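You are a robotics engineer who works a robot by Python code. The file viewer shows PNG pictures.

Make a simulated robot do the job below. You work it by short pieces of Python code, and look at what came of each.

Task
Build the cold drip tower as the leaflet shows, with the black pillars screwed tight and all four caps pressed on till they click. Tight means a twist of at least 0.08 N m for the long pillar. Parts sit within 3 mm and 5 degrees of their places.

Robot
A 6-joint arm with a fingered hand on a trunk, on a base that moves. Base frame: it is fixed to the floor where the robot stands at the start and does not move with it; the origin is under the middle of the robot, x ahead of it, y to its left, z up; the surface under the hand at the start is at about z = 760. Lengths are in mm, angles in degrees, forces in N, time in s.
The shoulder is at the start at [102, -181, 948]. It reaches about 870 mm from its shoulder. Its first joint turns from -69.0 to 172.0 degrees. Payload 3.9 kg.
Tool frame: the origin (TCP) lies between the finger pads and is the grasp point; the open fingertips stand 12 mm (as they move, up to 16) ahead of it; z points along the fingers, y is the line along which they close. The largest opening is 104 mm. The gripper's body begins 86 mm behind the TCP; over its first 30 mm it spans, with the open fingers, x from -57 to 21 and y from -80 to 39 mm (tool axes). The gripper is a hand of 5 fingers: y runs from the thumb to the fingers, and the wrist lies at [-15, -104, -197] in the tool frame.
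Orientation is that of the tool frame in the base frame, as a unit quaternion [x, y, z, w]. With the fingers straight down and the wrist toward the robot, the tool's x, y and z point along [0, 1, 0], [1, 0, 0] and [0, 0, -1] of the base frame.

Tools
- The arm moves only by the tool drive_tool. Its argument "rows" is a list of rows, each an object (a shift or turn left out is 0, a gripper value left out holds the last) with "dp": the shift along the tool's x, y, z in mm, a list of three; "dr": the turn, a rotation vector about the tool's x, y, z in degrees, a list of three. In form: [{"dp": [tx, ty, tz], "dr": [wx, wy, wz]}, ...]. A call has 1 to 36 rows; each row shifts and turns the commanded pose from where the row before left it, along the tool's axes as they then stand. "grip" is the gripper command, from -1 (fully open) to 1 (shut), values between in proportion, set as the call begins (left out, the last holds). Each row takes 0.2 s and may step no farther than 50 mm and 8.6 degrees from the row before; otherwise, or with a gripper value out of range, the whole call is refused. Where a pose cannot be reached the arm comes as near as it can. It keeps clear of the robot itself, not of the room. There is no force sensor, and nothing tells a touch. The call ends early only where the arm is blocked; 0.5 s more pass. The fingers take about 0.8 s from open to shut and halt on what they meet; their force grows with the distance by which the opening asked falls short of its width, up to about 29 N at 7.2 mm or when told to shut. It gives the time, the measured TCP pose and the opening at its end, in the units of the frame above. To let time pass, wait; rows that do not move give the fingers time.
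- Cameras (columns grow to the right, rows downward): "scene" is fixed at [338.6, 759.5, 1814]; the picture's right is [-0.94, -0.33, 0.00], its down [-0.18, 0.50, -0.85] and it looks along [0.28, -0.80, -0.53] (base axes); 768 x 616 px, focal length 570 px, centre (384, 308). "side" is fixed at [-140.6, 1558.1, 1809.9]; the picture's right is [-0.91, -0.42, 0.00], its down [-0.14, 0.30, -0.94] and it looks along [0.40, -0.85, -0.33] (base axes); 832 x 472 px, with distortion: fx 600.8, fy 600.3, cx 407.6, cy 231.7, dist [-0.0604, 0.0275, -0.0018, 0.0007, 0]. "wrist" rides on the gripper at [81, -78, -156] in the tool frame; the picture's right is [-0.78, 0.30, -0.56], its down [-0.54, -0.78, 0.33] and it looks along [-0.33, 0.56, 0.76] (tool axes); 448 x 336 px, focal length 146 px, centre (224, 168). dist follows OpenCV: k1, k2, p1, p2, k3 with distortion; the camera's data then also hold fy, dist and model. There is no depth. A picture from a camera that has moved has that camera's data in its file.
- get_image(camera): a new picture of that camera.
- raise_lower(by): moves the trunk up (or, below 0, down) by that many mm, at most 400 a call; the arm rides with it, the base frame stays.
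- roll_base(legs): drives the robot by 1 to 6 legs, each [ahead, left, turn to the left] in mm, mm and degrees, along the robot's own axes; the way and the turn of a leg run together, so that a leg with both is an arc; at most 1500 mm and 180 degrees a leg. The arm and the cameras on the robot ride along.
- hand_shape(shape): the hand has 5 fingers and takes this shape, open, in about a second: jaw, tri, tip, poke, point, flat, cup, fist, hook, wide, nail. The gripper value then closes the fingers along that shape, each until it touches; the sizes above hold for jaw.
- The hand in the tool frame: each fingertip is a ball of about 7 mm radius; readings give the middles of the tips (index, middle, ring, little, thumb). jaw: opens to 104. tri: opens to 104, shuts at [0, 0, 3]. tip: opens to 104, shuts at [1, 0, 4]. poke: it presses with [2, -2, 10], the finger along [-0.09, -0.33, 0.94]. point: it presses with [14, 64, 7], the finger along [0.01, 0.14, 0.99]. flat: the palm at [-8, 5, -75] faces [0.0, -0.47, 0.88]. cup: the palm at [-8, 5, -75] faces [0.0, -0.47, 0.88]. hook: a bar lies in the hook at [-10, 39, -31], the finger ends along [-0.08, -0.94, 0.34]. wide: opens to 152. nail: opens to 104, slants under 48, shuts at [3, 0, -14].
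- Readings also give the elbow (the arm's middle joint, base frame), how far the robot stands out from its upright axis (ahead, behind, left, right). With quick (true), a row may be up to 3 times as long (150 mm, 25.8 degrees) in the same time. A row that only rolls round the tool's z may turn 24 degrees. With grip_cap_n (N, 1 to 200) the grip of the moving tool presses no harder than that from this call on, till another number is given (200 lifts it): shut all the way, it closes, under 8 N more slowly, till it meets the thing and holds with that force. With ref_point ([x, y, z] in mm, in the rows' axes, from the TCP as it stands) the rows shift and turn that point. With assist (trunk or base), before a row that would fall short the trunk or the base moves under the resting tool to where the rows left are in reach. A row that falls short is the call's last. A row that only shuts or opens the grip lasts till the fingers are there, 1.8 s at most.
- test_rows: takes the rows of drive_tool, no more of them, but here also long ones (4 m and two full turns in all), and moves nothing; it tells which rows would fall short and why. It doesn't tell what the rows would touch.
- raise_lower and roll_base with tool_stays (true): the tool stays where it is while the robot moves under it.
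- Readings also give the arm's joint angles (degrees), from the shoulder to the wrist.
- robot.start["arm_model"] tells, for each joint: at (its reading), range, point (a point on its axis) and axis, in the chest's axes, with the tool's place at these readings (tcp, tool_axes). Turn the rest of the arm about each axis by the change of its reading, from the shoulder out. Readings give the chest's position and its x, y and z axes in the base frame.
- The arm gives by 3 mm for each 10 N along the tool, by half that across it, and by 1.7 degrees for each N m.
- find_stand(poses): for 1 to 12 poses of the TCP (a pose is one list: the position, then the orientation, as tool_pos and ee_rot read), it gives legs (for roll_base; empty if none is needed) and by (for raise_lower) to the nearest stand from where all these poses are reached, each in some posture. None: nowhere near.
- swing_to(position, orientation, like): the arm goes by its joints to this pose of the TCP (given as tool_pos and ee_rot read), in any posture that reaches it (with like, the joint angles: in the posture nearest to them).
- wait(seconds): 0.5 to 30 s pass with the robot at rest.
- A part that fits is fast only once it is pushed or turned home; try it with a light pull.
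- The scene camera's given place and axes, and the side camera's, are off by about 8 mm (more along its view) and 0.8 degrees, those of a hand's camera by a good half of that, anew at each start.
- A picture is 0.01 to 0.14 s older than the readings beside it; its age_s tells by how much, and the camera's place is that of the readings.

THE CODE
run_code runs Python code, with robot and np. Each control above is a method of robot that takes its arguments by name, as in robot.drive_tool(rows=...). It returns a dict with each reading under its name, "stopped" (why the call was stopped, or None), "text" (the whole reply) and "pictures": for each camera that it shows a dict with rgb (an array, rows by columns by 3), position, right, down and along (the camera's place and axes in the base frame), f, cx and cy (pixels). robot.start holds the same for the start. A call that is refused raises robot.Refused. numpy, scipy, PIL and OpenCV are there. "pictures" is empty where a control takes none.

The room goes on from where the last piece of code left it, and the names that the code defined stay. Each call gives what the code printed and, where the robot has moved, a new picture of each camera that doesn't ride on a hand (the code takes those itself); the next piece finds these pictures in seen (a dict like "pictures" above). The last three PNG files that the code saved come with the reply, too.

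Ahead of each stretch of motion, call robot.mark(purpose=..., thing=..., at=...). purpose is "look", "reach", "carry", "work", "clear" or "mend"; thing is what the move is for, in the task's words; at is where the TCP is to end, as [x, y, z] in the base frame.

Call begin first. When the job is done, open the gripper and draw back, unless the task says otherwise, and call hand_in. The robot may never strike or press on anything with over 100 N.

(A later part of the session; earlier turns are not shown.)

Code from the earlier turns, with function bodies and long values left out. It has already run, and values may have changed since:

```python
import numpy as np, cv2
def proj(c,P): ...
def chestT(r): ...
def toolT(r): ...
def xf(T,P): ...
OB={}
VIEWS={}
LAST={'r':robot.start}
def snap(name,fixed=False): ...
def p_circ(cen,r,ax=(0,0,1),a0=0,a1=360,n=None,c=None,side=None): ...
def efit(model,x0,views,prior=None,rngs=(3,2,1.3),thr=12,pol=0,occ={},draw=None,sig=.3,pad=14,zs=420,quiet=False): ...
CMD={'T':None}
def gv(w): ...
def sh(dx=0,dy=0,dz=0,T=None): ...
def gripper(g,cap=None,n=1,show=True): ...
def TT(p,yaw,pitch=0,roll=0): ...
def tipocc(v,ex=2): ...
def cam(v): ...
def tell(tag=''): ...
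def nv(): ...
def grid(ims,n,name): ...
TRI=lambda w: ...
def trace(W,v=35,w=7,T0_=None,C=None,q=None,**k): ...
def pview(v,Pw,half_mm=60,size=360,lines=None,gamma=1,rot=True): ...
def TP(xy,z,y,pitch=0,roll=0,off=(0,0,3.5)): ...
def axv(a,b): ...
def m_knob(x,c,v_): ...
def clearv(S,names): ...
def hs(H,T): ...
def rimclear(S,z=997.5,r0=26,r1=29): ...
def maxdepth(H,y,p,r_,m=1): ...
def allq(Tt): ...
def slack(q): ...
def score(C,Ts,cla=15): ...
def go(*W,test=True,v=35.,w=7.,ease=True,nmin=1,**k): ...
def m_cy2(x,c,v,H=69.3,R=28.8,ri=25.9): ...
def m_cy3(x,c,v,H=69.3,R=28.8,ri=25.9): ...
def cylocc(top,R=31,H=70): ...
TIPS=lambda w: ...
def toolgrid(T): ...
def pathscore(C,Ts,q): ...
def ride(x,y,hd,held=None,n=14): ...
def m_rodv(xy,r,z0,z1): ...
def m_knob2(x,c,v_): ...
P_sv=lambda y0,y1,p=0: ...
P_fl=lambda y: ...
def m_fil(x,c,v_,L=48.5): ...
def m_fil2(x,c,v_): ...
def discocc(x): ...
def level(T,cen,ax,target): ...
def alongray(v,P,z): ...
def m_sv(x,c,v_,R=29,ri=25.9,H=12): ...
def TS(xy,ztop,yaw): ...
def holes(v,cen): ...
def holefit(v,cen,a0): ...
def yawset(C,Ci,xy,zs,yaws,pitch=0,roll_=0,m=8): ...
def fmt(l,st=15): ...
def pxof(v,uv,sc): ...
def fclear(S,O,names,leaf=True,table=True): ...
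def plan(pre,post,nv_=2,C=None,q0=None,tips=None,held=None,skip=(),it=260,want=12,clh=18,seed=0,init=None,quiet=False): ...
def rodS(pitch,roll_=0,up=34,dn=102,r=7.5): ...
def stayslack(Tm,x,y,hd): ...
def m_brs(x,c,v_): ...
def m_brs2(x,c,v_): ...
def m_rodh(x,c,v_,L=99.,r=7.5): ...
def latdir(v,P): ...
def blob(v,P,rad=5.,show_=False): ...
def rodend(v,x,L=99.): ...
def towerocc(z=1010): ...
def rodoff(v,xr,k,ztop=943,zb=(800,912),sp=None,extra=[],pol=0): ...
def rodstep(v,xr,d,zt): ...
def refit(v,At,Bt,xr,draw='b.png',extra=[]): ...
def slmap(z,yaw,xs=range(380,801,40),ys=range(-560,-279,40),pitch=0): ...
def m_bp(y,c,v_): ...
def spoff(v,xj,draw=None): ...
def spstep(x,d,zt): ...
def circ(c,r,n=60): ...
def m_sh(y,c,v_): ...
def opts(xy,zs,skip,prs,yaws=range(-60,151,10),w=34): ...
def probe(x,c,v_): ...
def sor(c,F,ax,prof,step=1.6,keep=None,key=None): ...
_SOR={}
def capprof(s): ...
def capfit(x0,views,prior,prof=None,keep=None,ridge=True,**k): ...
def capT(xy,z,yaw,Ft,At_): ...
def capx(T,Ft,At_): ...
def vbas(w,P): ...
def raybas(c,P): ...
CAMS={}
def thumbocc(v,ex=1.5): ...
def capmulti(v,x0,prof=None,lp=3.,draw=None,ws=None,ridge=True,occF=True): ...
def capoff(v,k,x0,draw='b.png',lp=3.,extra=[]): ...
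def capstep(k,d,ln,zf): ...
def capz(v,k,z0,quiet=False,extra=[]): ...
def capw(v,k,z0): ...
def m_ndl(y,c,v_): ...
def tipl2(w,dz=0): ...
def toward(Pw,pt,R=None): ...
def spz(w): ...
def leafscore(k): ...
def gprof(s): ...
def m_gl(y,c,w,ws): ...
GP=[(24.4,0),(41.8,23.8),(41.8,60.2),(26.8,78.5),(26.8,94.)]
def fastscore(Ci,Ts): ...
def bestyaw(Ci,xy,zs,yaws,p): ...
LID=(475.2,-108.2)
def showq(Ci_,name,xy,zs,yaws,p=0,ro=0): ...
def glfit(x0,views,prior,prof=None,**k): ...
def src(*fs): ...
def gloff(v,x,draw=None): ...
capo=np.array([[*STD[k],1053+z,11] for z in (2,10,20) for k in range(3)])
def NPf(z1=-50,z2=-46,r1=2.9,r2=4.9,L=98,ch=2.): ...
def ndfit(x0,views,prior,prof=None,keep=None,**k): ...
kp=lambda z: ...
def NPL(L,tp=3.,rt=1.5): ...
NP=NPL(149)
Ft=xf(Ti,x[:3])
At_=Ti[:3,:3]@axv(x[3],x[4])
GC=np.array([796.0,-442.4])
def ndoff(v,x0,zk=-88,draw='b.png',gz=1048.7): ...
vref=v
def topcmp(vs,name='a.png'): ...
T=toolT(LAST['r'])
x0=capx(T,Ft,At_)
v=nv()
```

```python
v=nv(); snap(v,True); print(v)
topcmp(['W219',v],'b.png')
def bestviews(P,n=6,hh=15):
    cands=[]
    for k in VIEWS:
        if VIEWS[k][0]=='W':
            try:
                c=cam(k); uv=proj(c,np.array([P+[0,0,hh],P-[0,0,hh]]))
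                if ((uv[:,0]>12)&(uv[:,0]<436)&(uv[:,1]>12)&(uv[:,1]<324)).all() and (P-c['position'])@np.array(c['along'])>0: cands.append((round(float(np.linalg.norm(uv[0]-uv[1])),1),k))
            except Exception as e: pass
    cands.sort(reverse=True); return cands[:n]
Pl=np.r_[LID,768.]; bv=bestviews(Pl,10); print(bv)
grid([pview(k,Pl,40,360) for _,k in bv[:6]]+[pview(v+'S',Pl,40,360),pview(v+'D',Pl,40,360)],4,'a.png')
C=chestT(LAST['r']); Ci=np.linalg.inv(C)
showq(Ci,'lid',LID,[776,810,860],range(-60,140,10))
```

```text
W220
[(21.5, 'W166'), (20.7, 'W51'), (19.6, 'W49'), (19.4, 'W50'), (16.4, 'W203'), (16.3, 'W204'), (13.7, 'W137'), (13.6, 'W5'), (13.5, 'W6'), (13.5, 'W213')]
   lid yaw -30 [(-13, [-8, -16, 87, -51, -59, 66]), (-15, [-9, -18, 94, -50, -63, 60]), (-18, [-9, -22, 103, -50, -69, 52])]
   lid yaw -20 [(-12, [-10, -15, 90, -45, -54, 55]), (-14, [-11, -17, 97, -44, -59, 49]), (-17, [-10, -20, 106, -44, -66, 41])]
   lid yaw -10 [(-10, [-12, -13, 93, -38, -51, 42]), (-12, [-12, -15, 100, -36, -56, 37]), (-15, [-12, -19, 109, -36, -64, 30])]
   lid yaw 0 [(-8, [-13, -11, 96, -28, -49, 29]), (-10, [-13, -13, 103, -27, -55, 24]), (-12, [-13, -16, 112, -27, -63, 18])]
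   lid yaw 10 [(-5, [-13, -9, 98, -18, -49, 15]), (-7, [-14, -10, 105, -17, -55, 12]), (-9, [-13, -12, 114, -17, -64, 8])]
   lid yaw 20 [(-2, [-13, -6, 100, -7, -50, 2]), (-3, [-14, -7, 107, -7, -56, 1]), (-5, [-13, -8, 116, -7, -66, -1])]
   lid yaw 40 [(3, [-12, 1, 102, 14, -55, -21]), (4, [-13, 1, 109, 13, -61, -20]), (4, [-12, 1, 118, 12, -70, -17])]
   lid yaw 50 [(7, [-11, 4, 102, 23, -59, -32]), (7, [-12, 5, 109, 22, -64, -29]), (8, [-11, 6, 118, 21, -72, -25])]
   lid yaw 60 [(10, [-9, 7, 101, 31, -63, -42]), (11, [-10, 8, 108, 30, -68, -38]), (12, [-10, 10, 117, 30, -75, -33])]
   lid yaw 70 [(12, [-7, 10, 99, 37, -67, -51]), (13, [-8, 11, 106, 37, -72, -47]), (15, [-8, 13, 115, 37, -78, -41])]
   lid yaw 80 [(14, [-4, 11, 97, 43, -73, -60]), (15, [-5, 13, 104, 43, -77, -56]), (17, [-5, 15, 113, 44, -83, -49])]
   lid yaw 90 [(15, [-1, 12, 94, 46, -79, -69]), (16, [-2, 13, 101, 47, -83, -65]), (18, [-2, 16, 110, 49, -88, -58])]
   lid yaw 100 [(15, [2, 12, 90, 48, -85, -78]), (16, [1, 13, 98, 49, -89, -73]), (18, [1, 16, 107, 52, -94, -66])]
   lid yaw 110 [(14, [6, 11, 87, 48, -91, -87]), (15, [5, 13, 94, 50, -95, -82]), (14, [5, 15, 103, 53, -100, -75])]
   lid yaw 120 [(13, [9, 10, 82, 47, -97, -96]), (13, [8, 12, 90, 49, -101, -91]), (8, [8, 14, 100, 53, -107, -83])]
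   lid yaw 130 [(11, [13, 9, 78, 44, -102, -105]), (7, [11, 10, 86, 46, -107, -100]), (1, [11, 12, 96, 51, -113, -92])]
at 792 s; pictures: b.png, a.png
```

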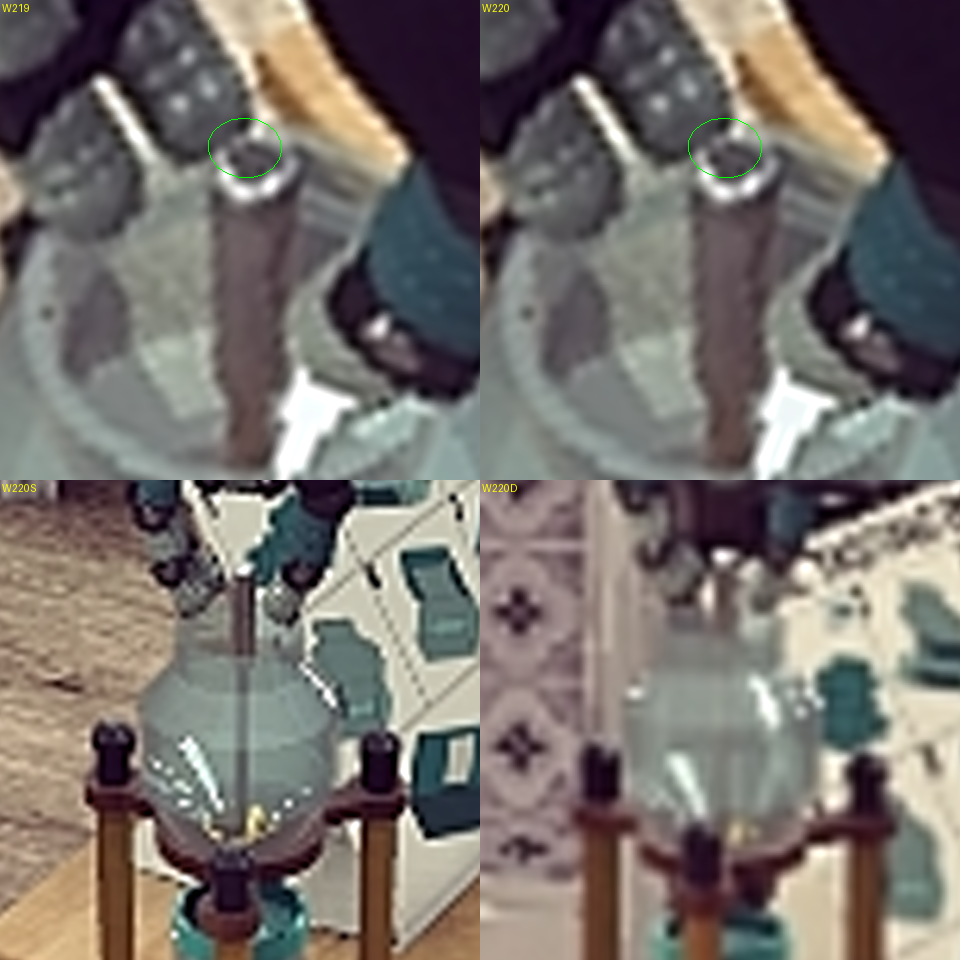

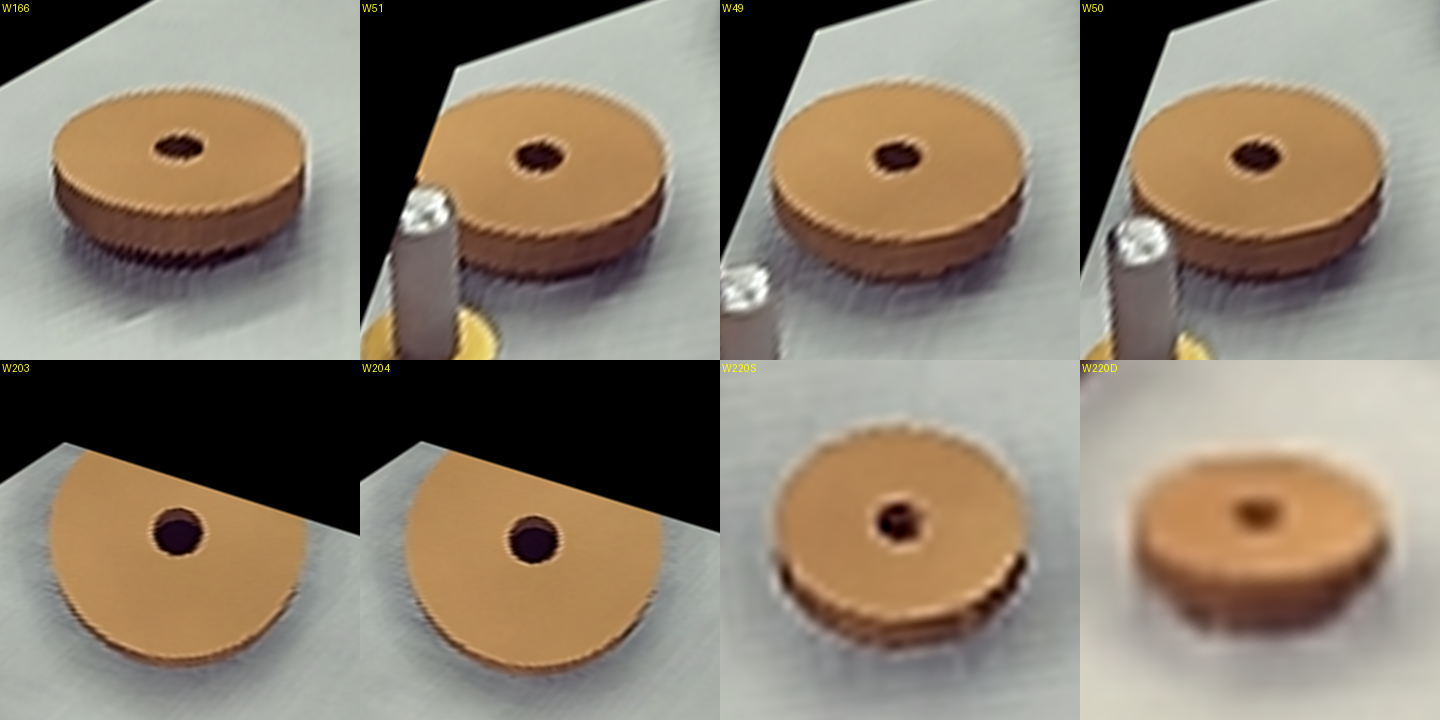

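```python
OB['ndlT']=[*GC,6.,1172.5]
Tup=sh(0,0,30); Tl=TP(LID,808,75,off=(0,0.8,0))
W=plan([CMD['T'],Tup],[sh(0,0,25,Tl),Tl],2,tips=TRI(76),q0=np.array(LAST['r']['joint angles']),init=[[735,-340,1180,15],[590,-190,980,55]],clh=28,it=300)
print(trace(W[1:],tips=TRI(76)))
```

```text
plan [[758, -373, 1157, 15], [568, -206, 941, 54]] [np.float64(22.1), np.float64(15.7), (27.8, 'ndlT'), np.int64(15)]
sim: n 20 ik True margin 29 elbow 64 arm 135 nhold hand 24 ndlT  qend [-6.0, 12.0, 0.0, 104.0, 40.0, -74.0, -52.0]
   [(47, 64, -83), (49, 76, -85), (52, 88, -81), (55, 98, -74), (56, 106, -68), (52, 111, -64), (44, 113, -65), (32, 114, -70), (20, 114, -77), (12, 106, -75)]
(np.True_, np.float64(134.54719275982913), np.float64(24.22822189700823), array([ -6.3,  11.7,   0. , 104. ,  40.3, -73.6, -52. ]))
at 792 s; pictures: none, as the robot has not moved
```

```python
robot.mark(purpose='reach',thing='cork lid',at=[*np.round(LID,1),777])
go(*W[1:],grip=gv(76),check=False)
tell(); v=nv(); snap(v,True); print(v)
grid([pview(w,[*LID,780],70,480) for w in (v,v+'S',v+'D')]+[pview(v+s,[*GC,1110],90,480) for s in 'SD'],3,'a.png')
```

```text
t 796.9 pos [476.5, -108.2, 808.1] ypr [74.9, 0.1, -0.2] err [1.5, 0.8, 0.1] [0.1, -0.2, -0.1] open 76.6
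 t 796.9 [476.5, -108.2, 808.1] yaw 74.9 err [1.5, 0.8, 0.1] -0.06 open 76.6 [[8.8, 44.5, 4.1], [-10.0, 44.5, 3.4], [-0.1, -46.0, 3.3]]
W221
at 797 s; pictures: scene, side, a.png
```

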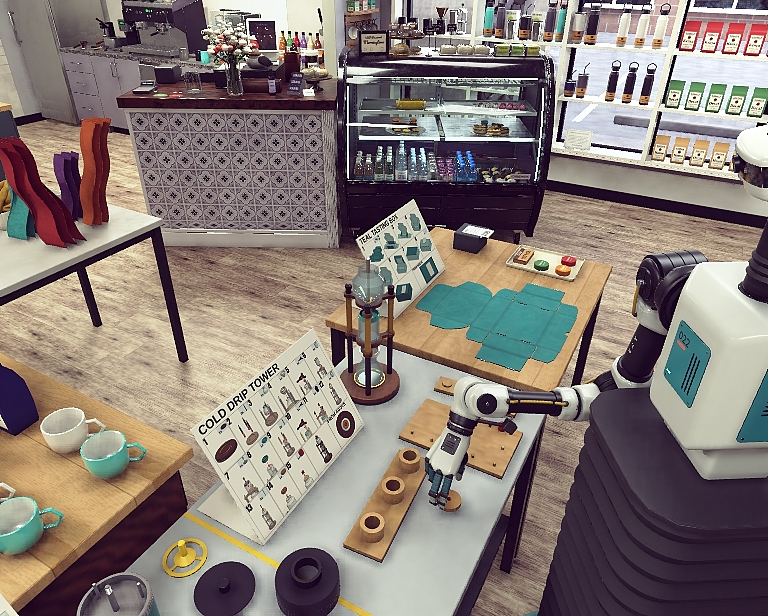

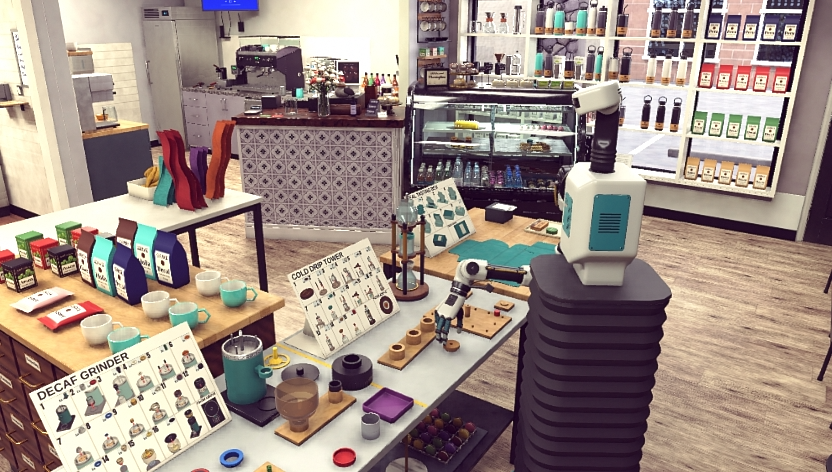

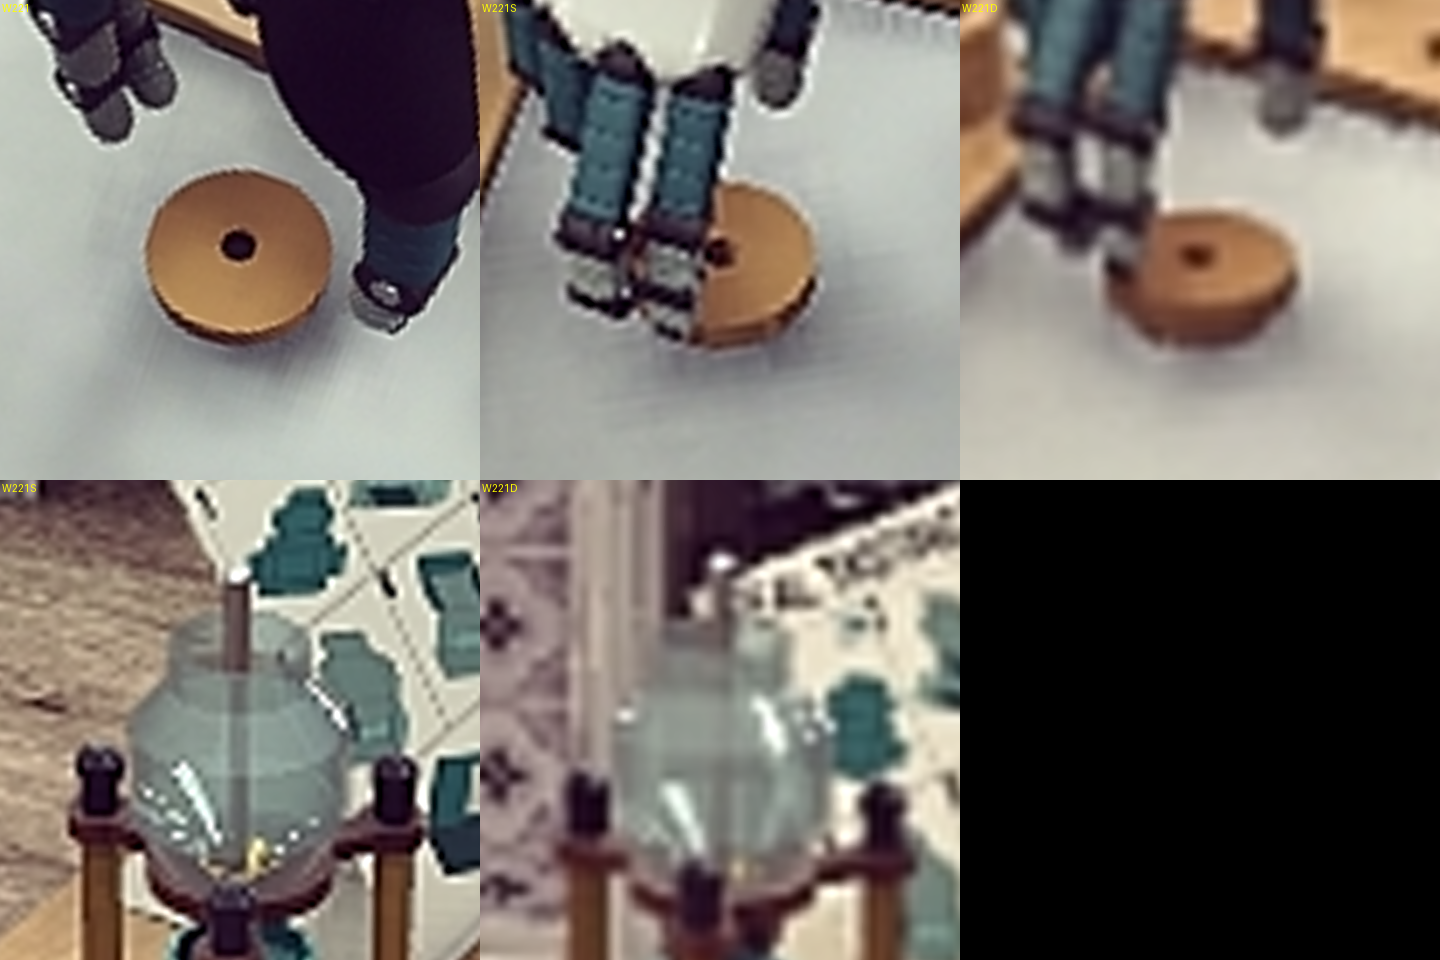

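```python
def LPf(R=27.9,h=10.,rp=21.,H=17.,rp2=None): return [(rp-1.5 if rp2 is None else rp2,-H),(rp,-h-.05),(R,-h),(R,0)]
def m_lid(c,F,ax,pf,w,rh=5.6,hole=True):
    o=[sor(c,F,ax,pf,step=2.5,key=w),p_circ(F,pf[-1][0],ax,c=c,side='near',a1=65,n=18)]
    if hole: o.append(p_circ(F,rh,ax,n=14))
    return o
for ws in (['W166','W220S','W220D'],['W221','W220S','W220D'],['W49','W220S','W220D']):
    _SOR.clear()
    def m(y,c,w): return m_lid(c,np.array(y[:3]),np.array([0,0,1.]),LPf(y[3],y[4],y[5],y[6]),w,y[7])
    y=efit(m,[*LID,774.1,27.9,10,21,17,5.6],ws,prior=[2,2,2,1,2,2,3,1],thr=6,occ={'W221':tipocc('W221')},draw='b.png' if ws[0]=='W166' else 'c.png' if ws[0]=='W221' else None)
```

```text
[475.08, -106.81, 775.52, 27.87, 10.06, 23.05, 18.29, 5.12] sd [0.08, 0.13, 0.09, 0.08, 0.29, 1.66, 1.29, 0.17] {'W166': (113, 0.08), 'W220S': (108, 0.13), 'W220D': (112, 0.15)}
[475.54, -107.46, 774.96, 27.78, 10.11, 22.71, 19.28, 5.1] sd [0.11, 0.1, 0.18, 0.09, 0.42, 2.51, 1.93, 0.17] {'W221': (106, 0.09), 'W220S': (108, 0.17), 'W220D': (112, 0.08)}
[474.82, -108.26, 774.27, 27.92, 10.24, 22.69, 18.92, 5.11] sd [0.1, 0.12, 0.11, 0.09, 0.35, 2.43, 1.93, 0.18] {'W49': (106, 0.1), 'W220S': (108, 0.11), 'W220D': (112, 0.15)}
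at 797 s; pictures: b.png, c.png
```

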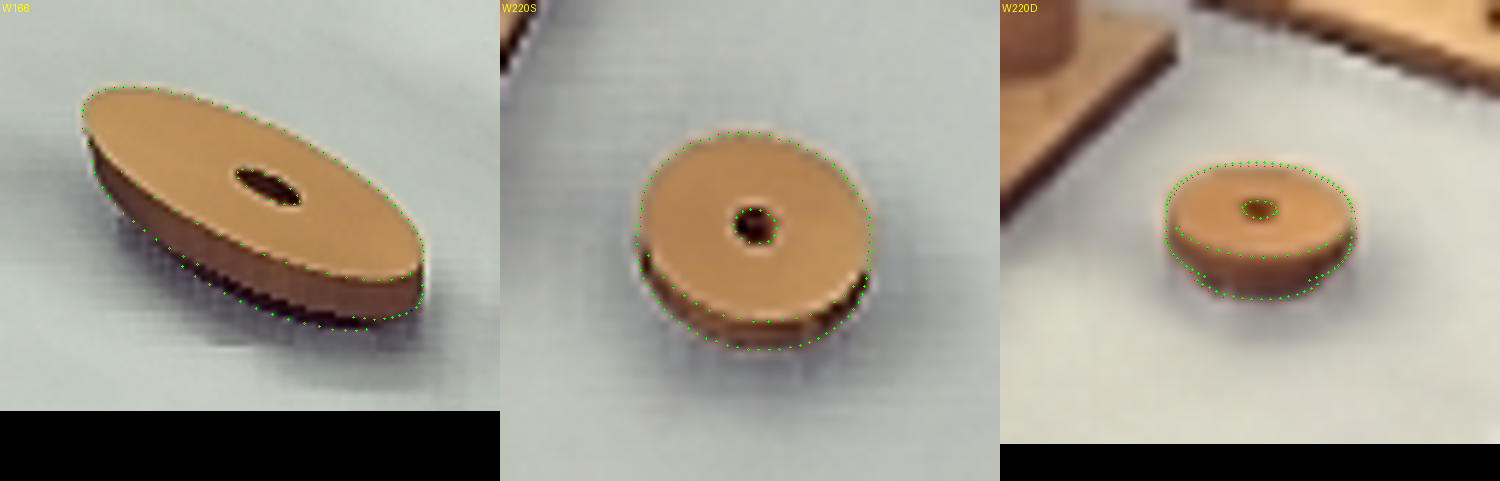

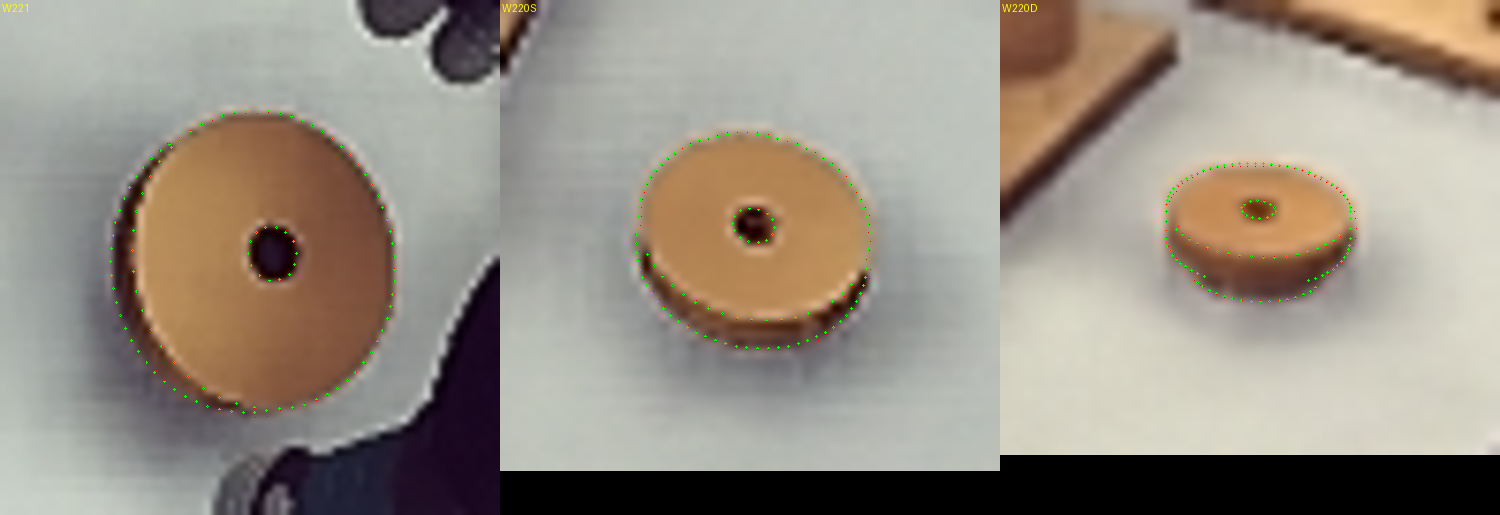

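```python
LP=LPf(27.85,10.1,22.6,18.3)
def lidfit(x0,views,prior,hole=True,**k):
    _SOR.clear()
    def m(y,c,w): CAMS[w]=c; return m_lid(c,np.array(y[:3]),axv(y[3],y[4]),LP,w,5.15,hole)
    return efit(m,x0,views,prior=prior,thr=k.pop('thr',6),**k)
x=lidfit([475.5,-107.5,775,0,0],[v],[3,3,1,.2,.2],occ={v:tipocc(v)})
print(xf(np.linalg.inv(toolT(LAST['r'])),x[:3]))
Tg=toward([x[0],x[1],775.],[0.2,0,1.2]); print(Tg[:3,3],Tg[:3,3]-CMD['T'][:3,3])
go(sh(0,0,14,Tg),Tg,grip=gv(68),v=12,check=False)
tell(); v=nv(); snap(v,True); print(v)
x=lidfit(x,[v],[3,3,1,.2,.2],occ={v:tipocc(v)},draw='b.png')
print(xf(np.linalg.inv(toolT(LAST['r'])),x[:3]))
grid([pview(w,[*LID,772],55,480,lines=tipl2(w,-1.8)) for w in (v,v+'S',v+'D')],3,'a.png')
```

```text
[475.92, -107.39, 774.7, 0.0, 0.01] sd [0.27, 0.19, 0.56, 0.28, 0.28] {'W221': (106, 0.07)}
[ 0.9  0.5 33.4]
[ 474.6 -108.2  776.1] [ -0.4   0.8 -31.9]
t 798.0 pos [477.7, -108.5, 775.5] ypr [74.9, 0.1, -0.2] err [3.1, -0.3, -0.6] [0.1, -0.2, -0.1] open 68.2
 t 798.0 [477.7, -108.5, 775.5] yaw 74.9 err [3.1, -0.3, -0.6] -0.06 open 68.2 [[8.5, 40.9, 3.4], [-9.6, 41.8, 4.6], [-0.9, -41.1, 3.5]]
W222
[476.2, -107.38, 775.29, 0.01, -0.05] sd [0.32, 0.24, 0.62, 0.28, 0.3] {'W222': (90, 0.09)}
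[1.7 0.7 0.2]
at 798 s; pictures: scene, side, b.png, a.png
```

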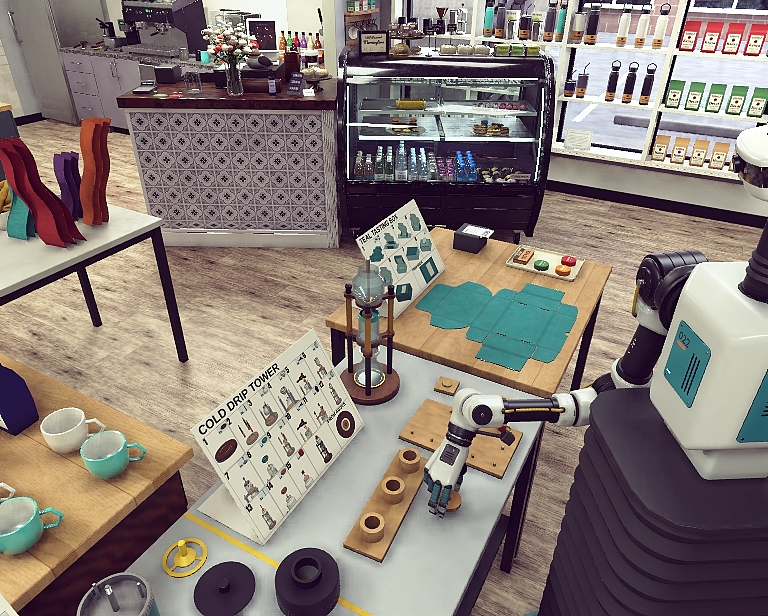

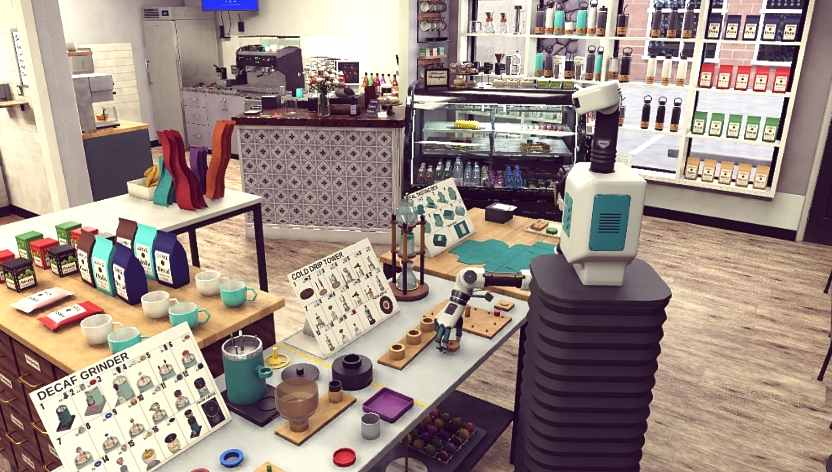

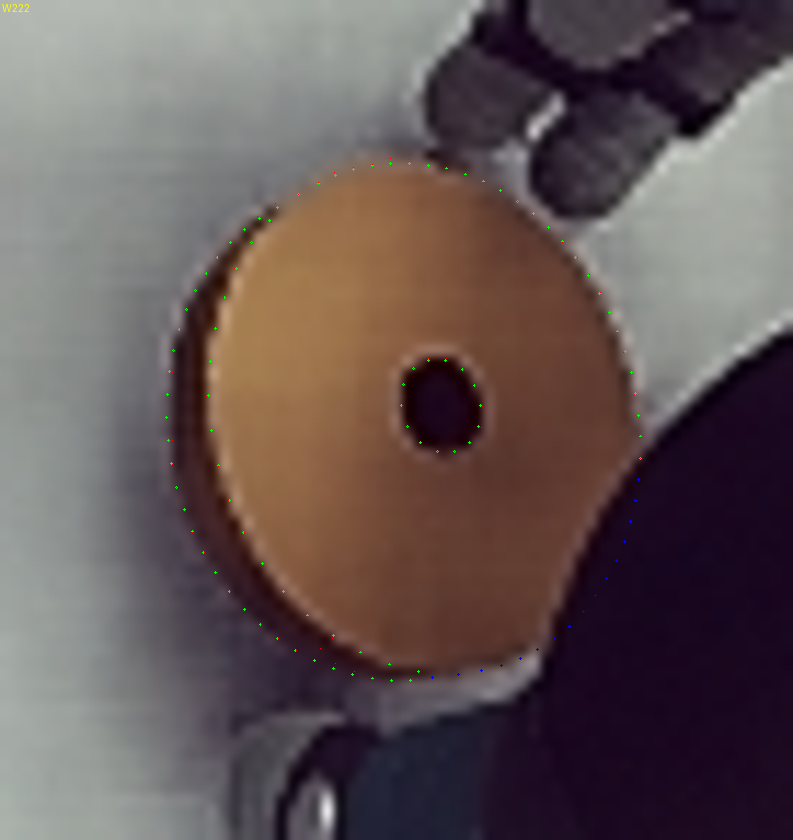

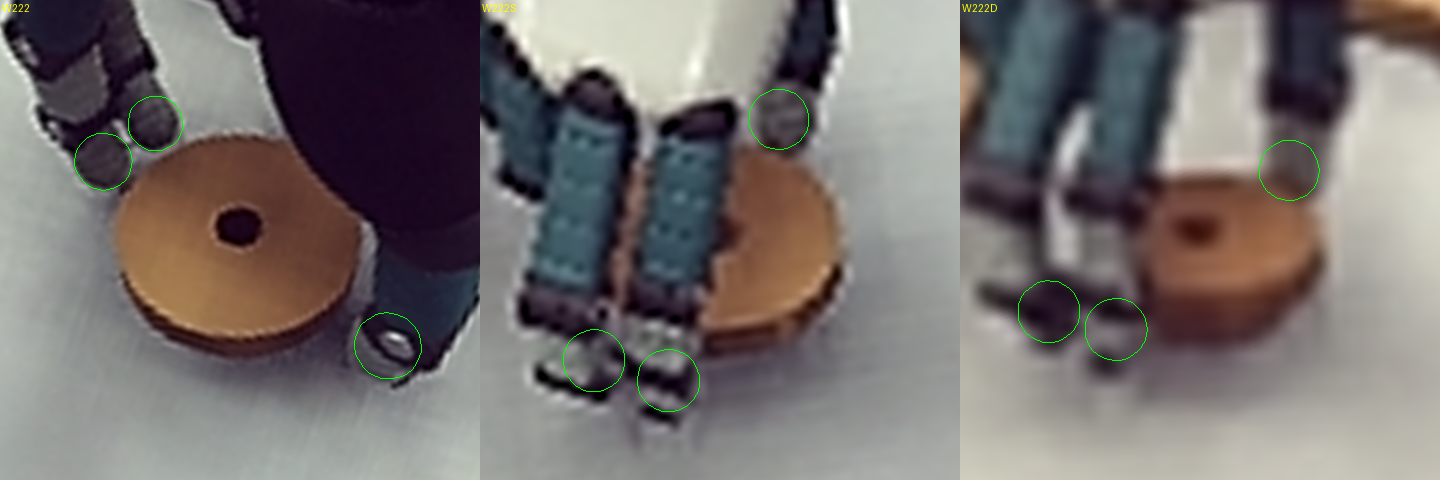

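```python
gripper(1,10)
tell(); v=nv(); snap(v,False); print(v)
x=lidfit(x,[v],[3,3,1,3,3],occ={v:tipocc(v)},draw='b.png')
T=toolT(LAST['r']); Ti=np.linalg.inv(T); Ft=xf(Ti,x[:3]); At_=Ti[:3,:3]@axv(x[3],x[4]); print(Ft,At_.round(3).tolist())
```

```text
t 799.4 pos [477.6, -108.5, 775.6] ypr [74.9, 0.1, -0.2] err [3.0, -0.3, -0.5] [0.1, -0.2, -0.1] open 49.4
 t 799.4 [477.6, -108.5, 775.6] yaw 74.9 err [3.0, -0.3, -0.5] -0.06 open 49.4 [[9.4, 33.6, 4.6], [-8.8, 31.1, 4.1], [-0.1, -32.1, 3.0]]
W223
[476.31, -106.2, 775.51, 0.3, -1.0] sd [0.46, 0.4, 0.94, 0.8, 1.15] {'W223': (78, 0.08)}
[1.8 1.9 0.1] [-0.013, -0.013, -1.0]
at 799 s; pictures: scene, side, b.png
```

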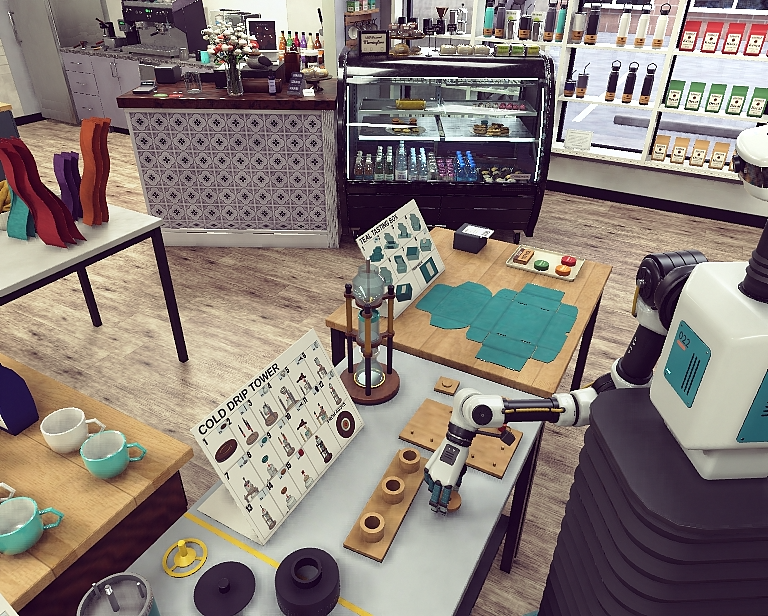

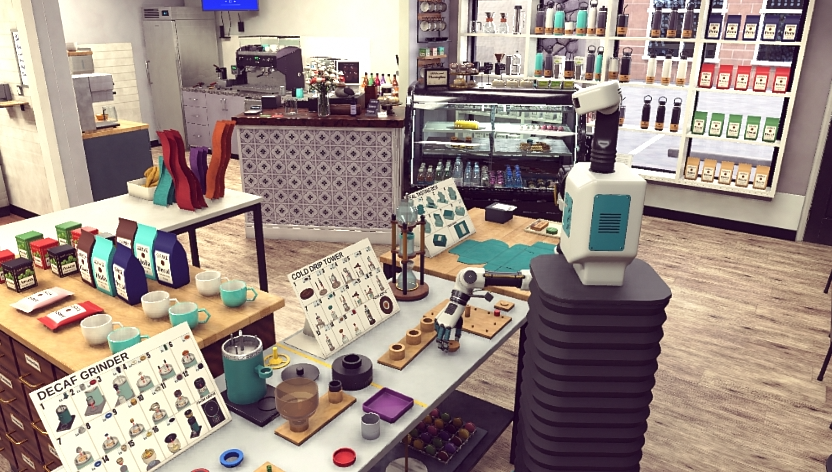

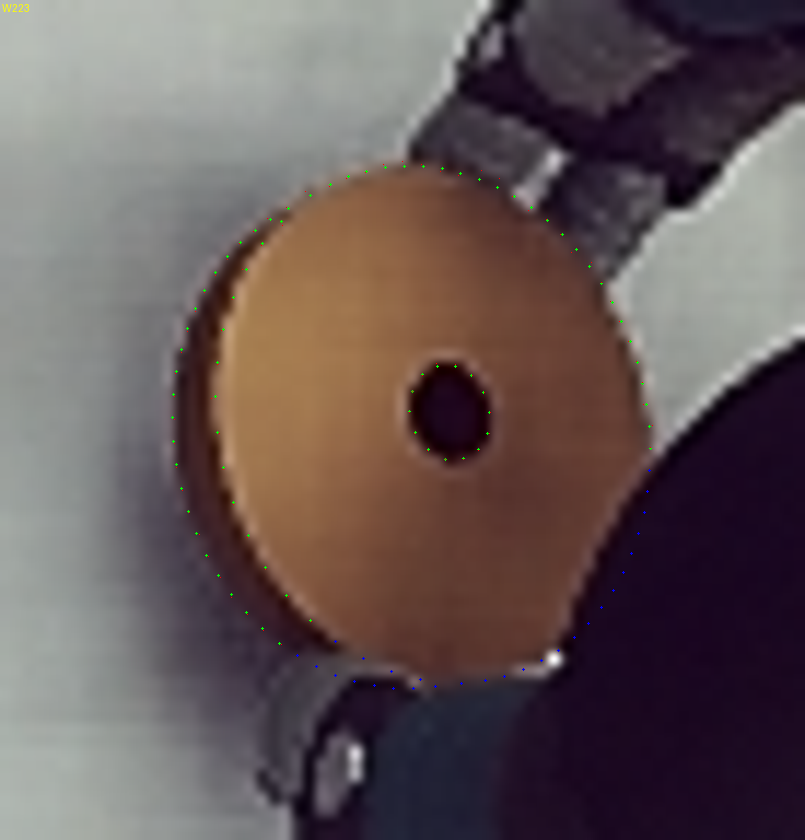

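```python
kp=lambda z:z>-60
def ndrel(w,x0,zk=-32,zt=None,extra=[]):
    """needle with its tip pinned at the globe's spigot: fit of the top in one picture"""
    b=w if VIEWS[w][0]=='W' else w[:-1]; oc=np.vstack([tipocc(b)]+extra)
    F=np.r_[GC,1048.7]; _SOR.clear()
    def m(y,c,w_):
        CAMS[w_]=c; u,t=raybas(c,F); Fq=F+u*y[0]+t*y[1]; return [sor(c,Fq,[0,0,1.],GP,step=3.,key=w_),p_circ(Fq+[0,0,GP[-1][1]],GP[-1][0],[0,0,1.],c=c,side='near',a1=80,n=16)]
    y=efit(m,[0,0],[w],prior=[3,3],thr=6,occ={w:np.vstack([oc,capo])},quiet=True); u,t=raybas(CAMS[w],F); g=F+u*y[0]+t*y[1]
    tip=g+[0,0,-25.3]; _SOR.clear()
    def m(y,c,w_):
        top=g+np.array([y[0],y[1],y[2]]); ax=(top-tip)/np.linalg.norm(top-tip); return [sor(c,top,ax,NP,step=1.2,key=w_,keep=lambda z:z>zk)]
    y=efit(m,x0,[w],prior=[2,2,.5] if w==b else [1,1,2],thr=5,occ={w:oc},quiet=True,draw='c.png' if w==b else None); u,t=raybas(CAMS[w],g+y)
    print('  ',w,'globe',g.round(1),'needle top rel',y.round(1),'lat %.2f (u %.0f)'%(y@u,np.degrees(np.arctan2(u[1],u[0])))); return g,y
for w in ('W219','W220'): ndrel(w,[0,0,123.7],-60)
for w in ('W220S','W220D','W221S','W221D'): ndrel(w,[0,0,123.7],-38)
held=np.array([[*(Ft-At_*9+[14*np.cos(a),14*np.sin(a),0]),16] for a in np.arange(6)*np.pi/3]+[[*(Ft-At_*9),12]])
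Th=capT(GC,1172+10+18.3,0,Ft,np.array([0,0,-1.])); Tup=sh(0,0,25); Tov=sh(0,0,22,Th)
W=plan([CMD['T'],Tup],[Tov,Th],2,held=held,q0=np.array(LAST['r']['joint angles']),init=[[570,-200,950,56],[715,-350,1185,18]],clh=28,it=300)
print(trace(W[1:],held=held))
```

```text
W219 globe [ 796.  -441.4 1048.4] needle top rel [ -2.9   0.9 123.5] lat 1.39 (u -135)
   W220 globe [ 796.  -441.4 1048.4] needle top rel [ -2.9   1.  123.6] lat 1.37 (u -135)
   W220S globe [ 795.8 -440.7 1046. ] needle top rel [ -2.6  -0.1 121.7] lat 2.48 (u -159)
   W220D globe [ 794.7 -441.9 1045.9] needle top rel [ -1.9  -0.5 127.6] lat 1.92 (u -155)
   W221S globe [ 796.3 -441.8 1048. ] needle top rel [  0.7   0.5 118.9] lat -0.86 (u -159)
   W221D globe [ 795.  -442.3 1047.3] needle top rel [ -0.2  -0.2 126.4] lat 0.28 (u -155)
plan [[576, -199, 957, 34], [732, -364, 1206, 15]] [np.float64(24.3), np.float64(17.2), (25.5, 'ndlT'), np.int64(17)]
sim: n 22 ik True margin 21 elbow 56 arm 121 nhold hand 25 table held 4 ndlT qend [60.0, 46.0, 0.0, 57.0, 28.0, -86.0, -4.0]
   [(11, 100, -71), (16, 111, -74), (21, 115, -72), (28, 117, -72), (39, 117, -73), (50, 117, -74), (58, 114, -76), (59, 106, -83), (54, 94, -91), (49, 76, -93), (45, 56, -86)]
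(np.True_, np.float64(121.13132115902835), np.float64(24.911745091691387), array([ 60.1,  45.6,   0. ,  57.1,  28. , -85.7,  -4.1]))
at 799 s; pictures: c.png
```

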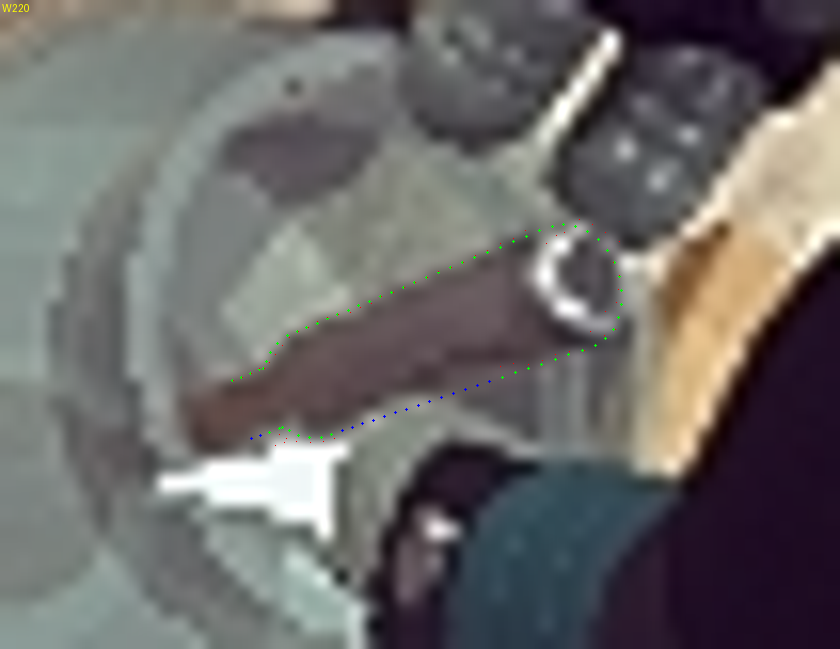

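```python
robot.mark(purpose='carry',thing='cork lid',at=[796,-442,1154])
Th=capT(GC,1260,0,Ft,np.array([0,0,-1.]))
W=[sh(0,0,25),TT((572,-200,965),48),TT((725,-360,1215),15),Th]
print(trace(W,held=held))
go(*W,check=False)
tell(); v=nv(); snap(v,True); print(v)
T=toolT(LAST['r']); x0=capx(T,Ft,At_); print(x0)
x=lidfit(x0,[v,v+'S',v+'D'],[2,2,2,3,3],occ={w:tipocc(v) for w in (v,v+'S',v+'D')},draw='b.png')
grid([pview(w,[*GC,1190],100,500) for w in (v,v+'S',v+'D')],3,'a.png')
```

```text
sim: n 22 ik True margin 18 elbow 51 arm 120 nhold hand 24 table held 11 table qend [72.0, 43.0, 0.0, 51.0, 22.0, -90.0, -8.0]
   [(11, 100, -71), (16, 111, -76), (26, 115, -74), (36, 116, -71), (47, 117, -69), (57, 116, -69), (63, 113, -72), (62, 106, -80), (56, 96, -91), (49, 80, -96), (44, 56, -92)]
(np.True_, np.float64(120.45356401165378), np.float64(24.190550529339248), array([ 71.9,  43.4,   0. ,  51.3,  21.5, -90.4,  -8. ]))
t 804.4 pos [797.3, -443.9, 1260.6] ypr [-0.2, 0.0, 0.0] err [3.2, 0.3, 0.5] [-0.0, -0.0, -0.2] open 48.2
 t 804.4 [797.3, -443.9, 1260.6] yaw -0.2 err [3.2, 0.3, 0.5] -0.16 open 48.2 [[9.0, 33.0, 3.7], [-8.8, 31.1, 4.1], [-0.2, -32.7, 3.3]]
W224
[ 799.2 -442.1 1260.5   -0.7   -0.8]
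[799.02, -442.23, 1259.86, -0.65, -0.58] sd [0.16, 0.16, 0.2, 0.57, 0.53] {'W224': (76, 0.1), 'W224S': (101, 0.14), 'W224D': (98, 0.22)}
at 804 s; pictures: scene, side, b.png, a.png
```

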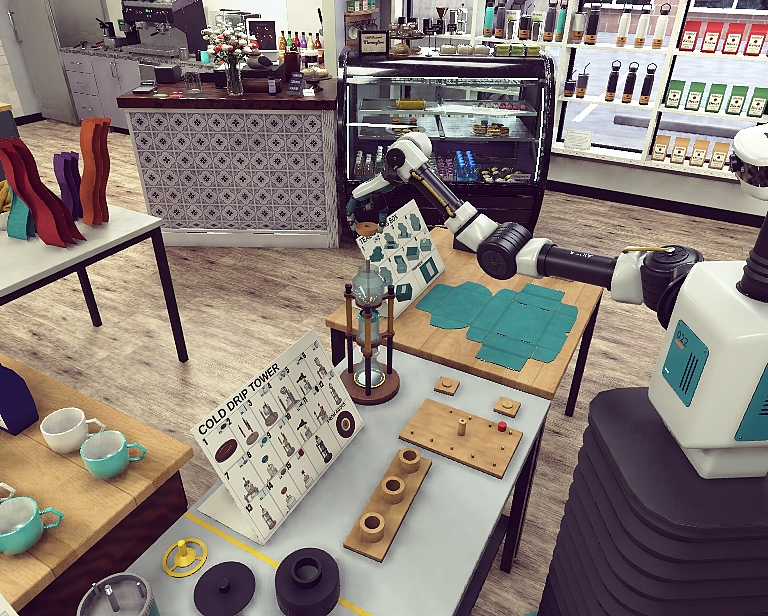

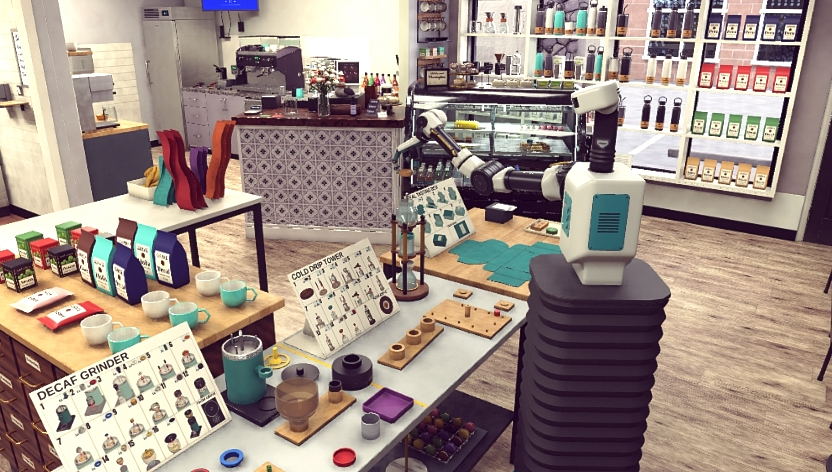

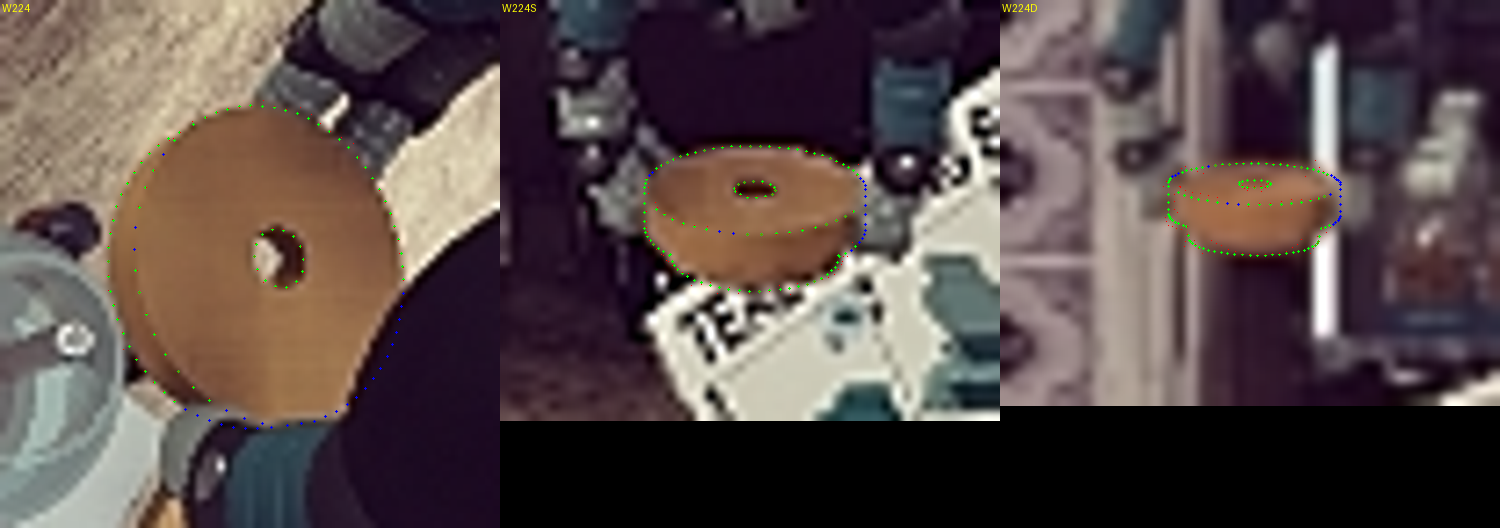

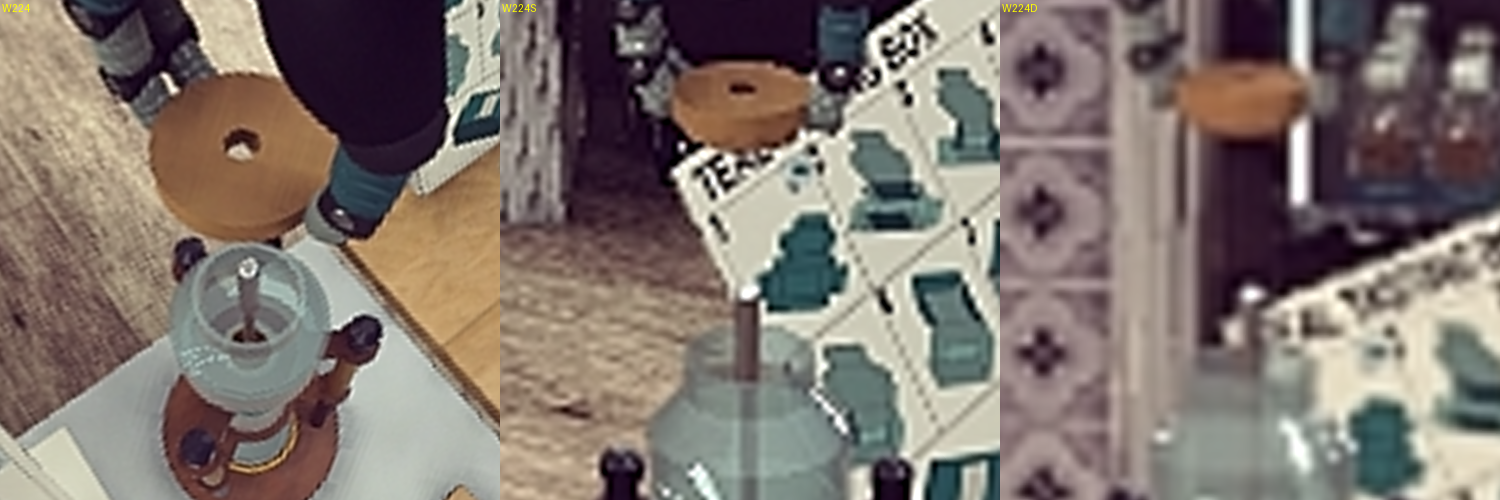

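```python
lo=np.array([[*(x[:3]+[12*np.cos(a),12*np.sin(a),-9]),17] for a in np.arange(6)*np.pi/3])
for w in (v,v+'S',v+'D'):
    g,y=ndrel(w,[0,0,123.7],-45 if w==v else -38,extra=[lo] if w!=v else [])
    xl=lidfit(x,[w],[2,2,.3,.5,.5],occ={w:tipocc(v)},quiet=True); u,t=raybas(CAMS[w],g+y)
    print('      lid',xl[:3].round(1),'lid-needle',(xl[:3]-g-y).round(1),'lat %.2f'%((xl[:3]-g-y)@u),'lid-globe lat %.2f'%((xl[:3]-g)@u))
```

```text
W224 globe [ 795.9 -442.  1048.6] needle top rel [  0.6  -0.  123.7] lat -0.41 (u -136)
      lid [ 799.  -442.2 1259.9] lid-needle [ 2.6 -0.2 87.7] lat -1.73 lid-globe lat -2.15
   W224S globe [ 796.4 -441.7 1047.8] needle top rel [  0.7   0.5 119.1] lat -0.80 (u -159)
      lid [ 798.6 -442.  1259.9] lid-needle [ 1.6 -0.8 93. ] lat -1.20 lid-globe lat -2.00
   W224D globe [ 795.  -442.4 1047.4] needle top rel [ -0.2  -0.2 126.3] lat 0.27 (u -155)
      lid [ 799.8 -442.7 1259.9] lid-needle [ 5.  -0.1 86.3] lat -4.51 lid-globe lat -4.25
at 804 s; pictures: c.png
```

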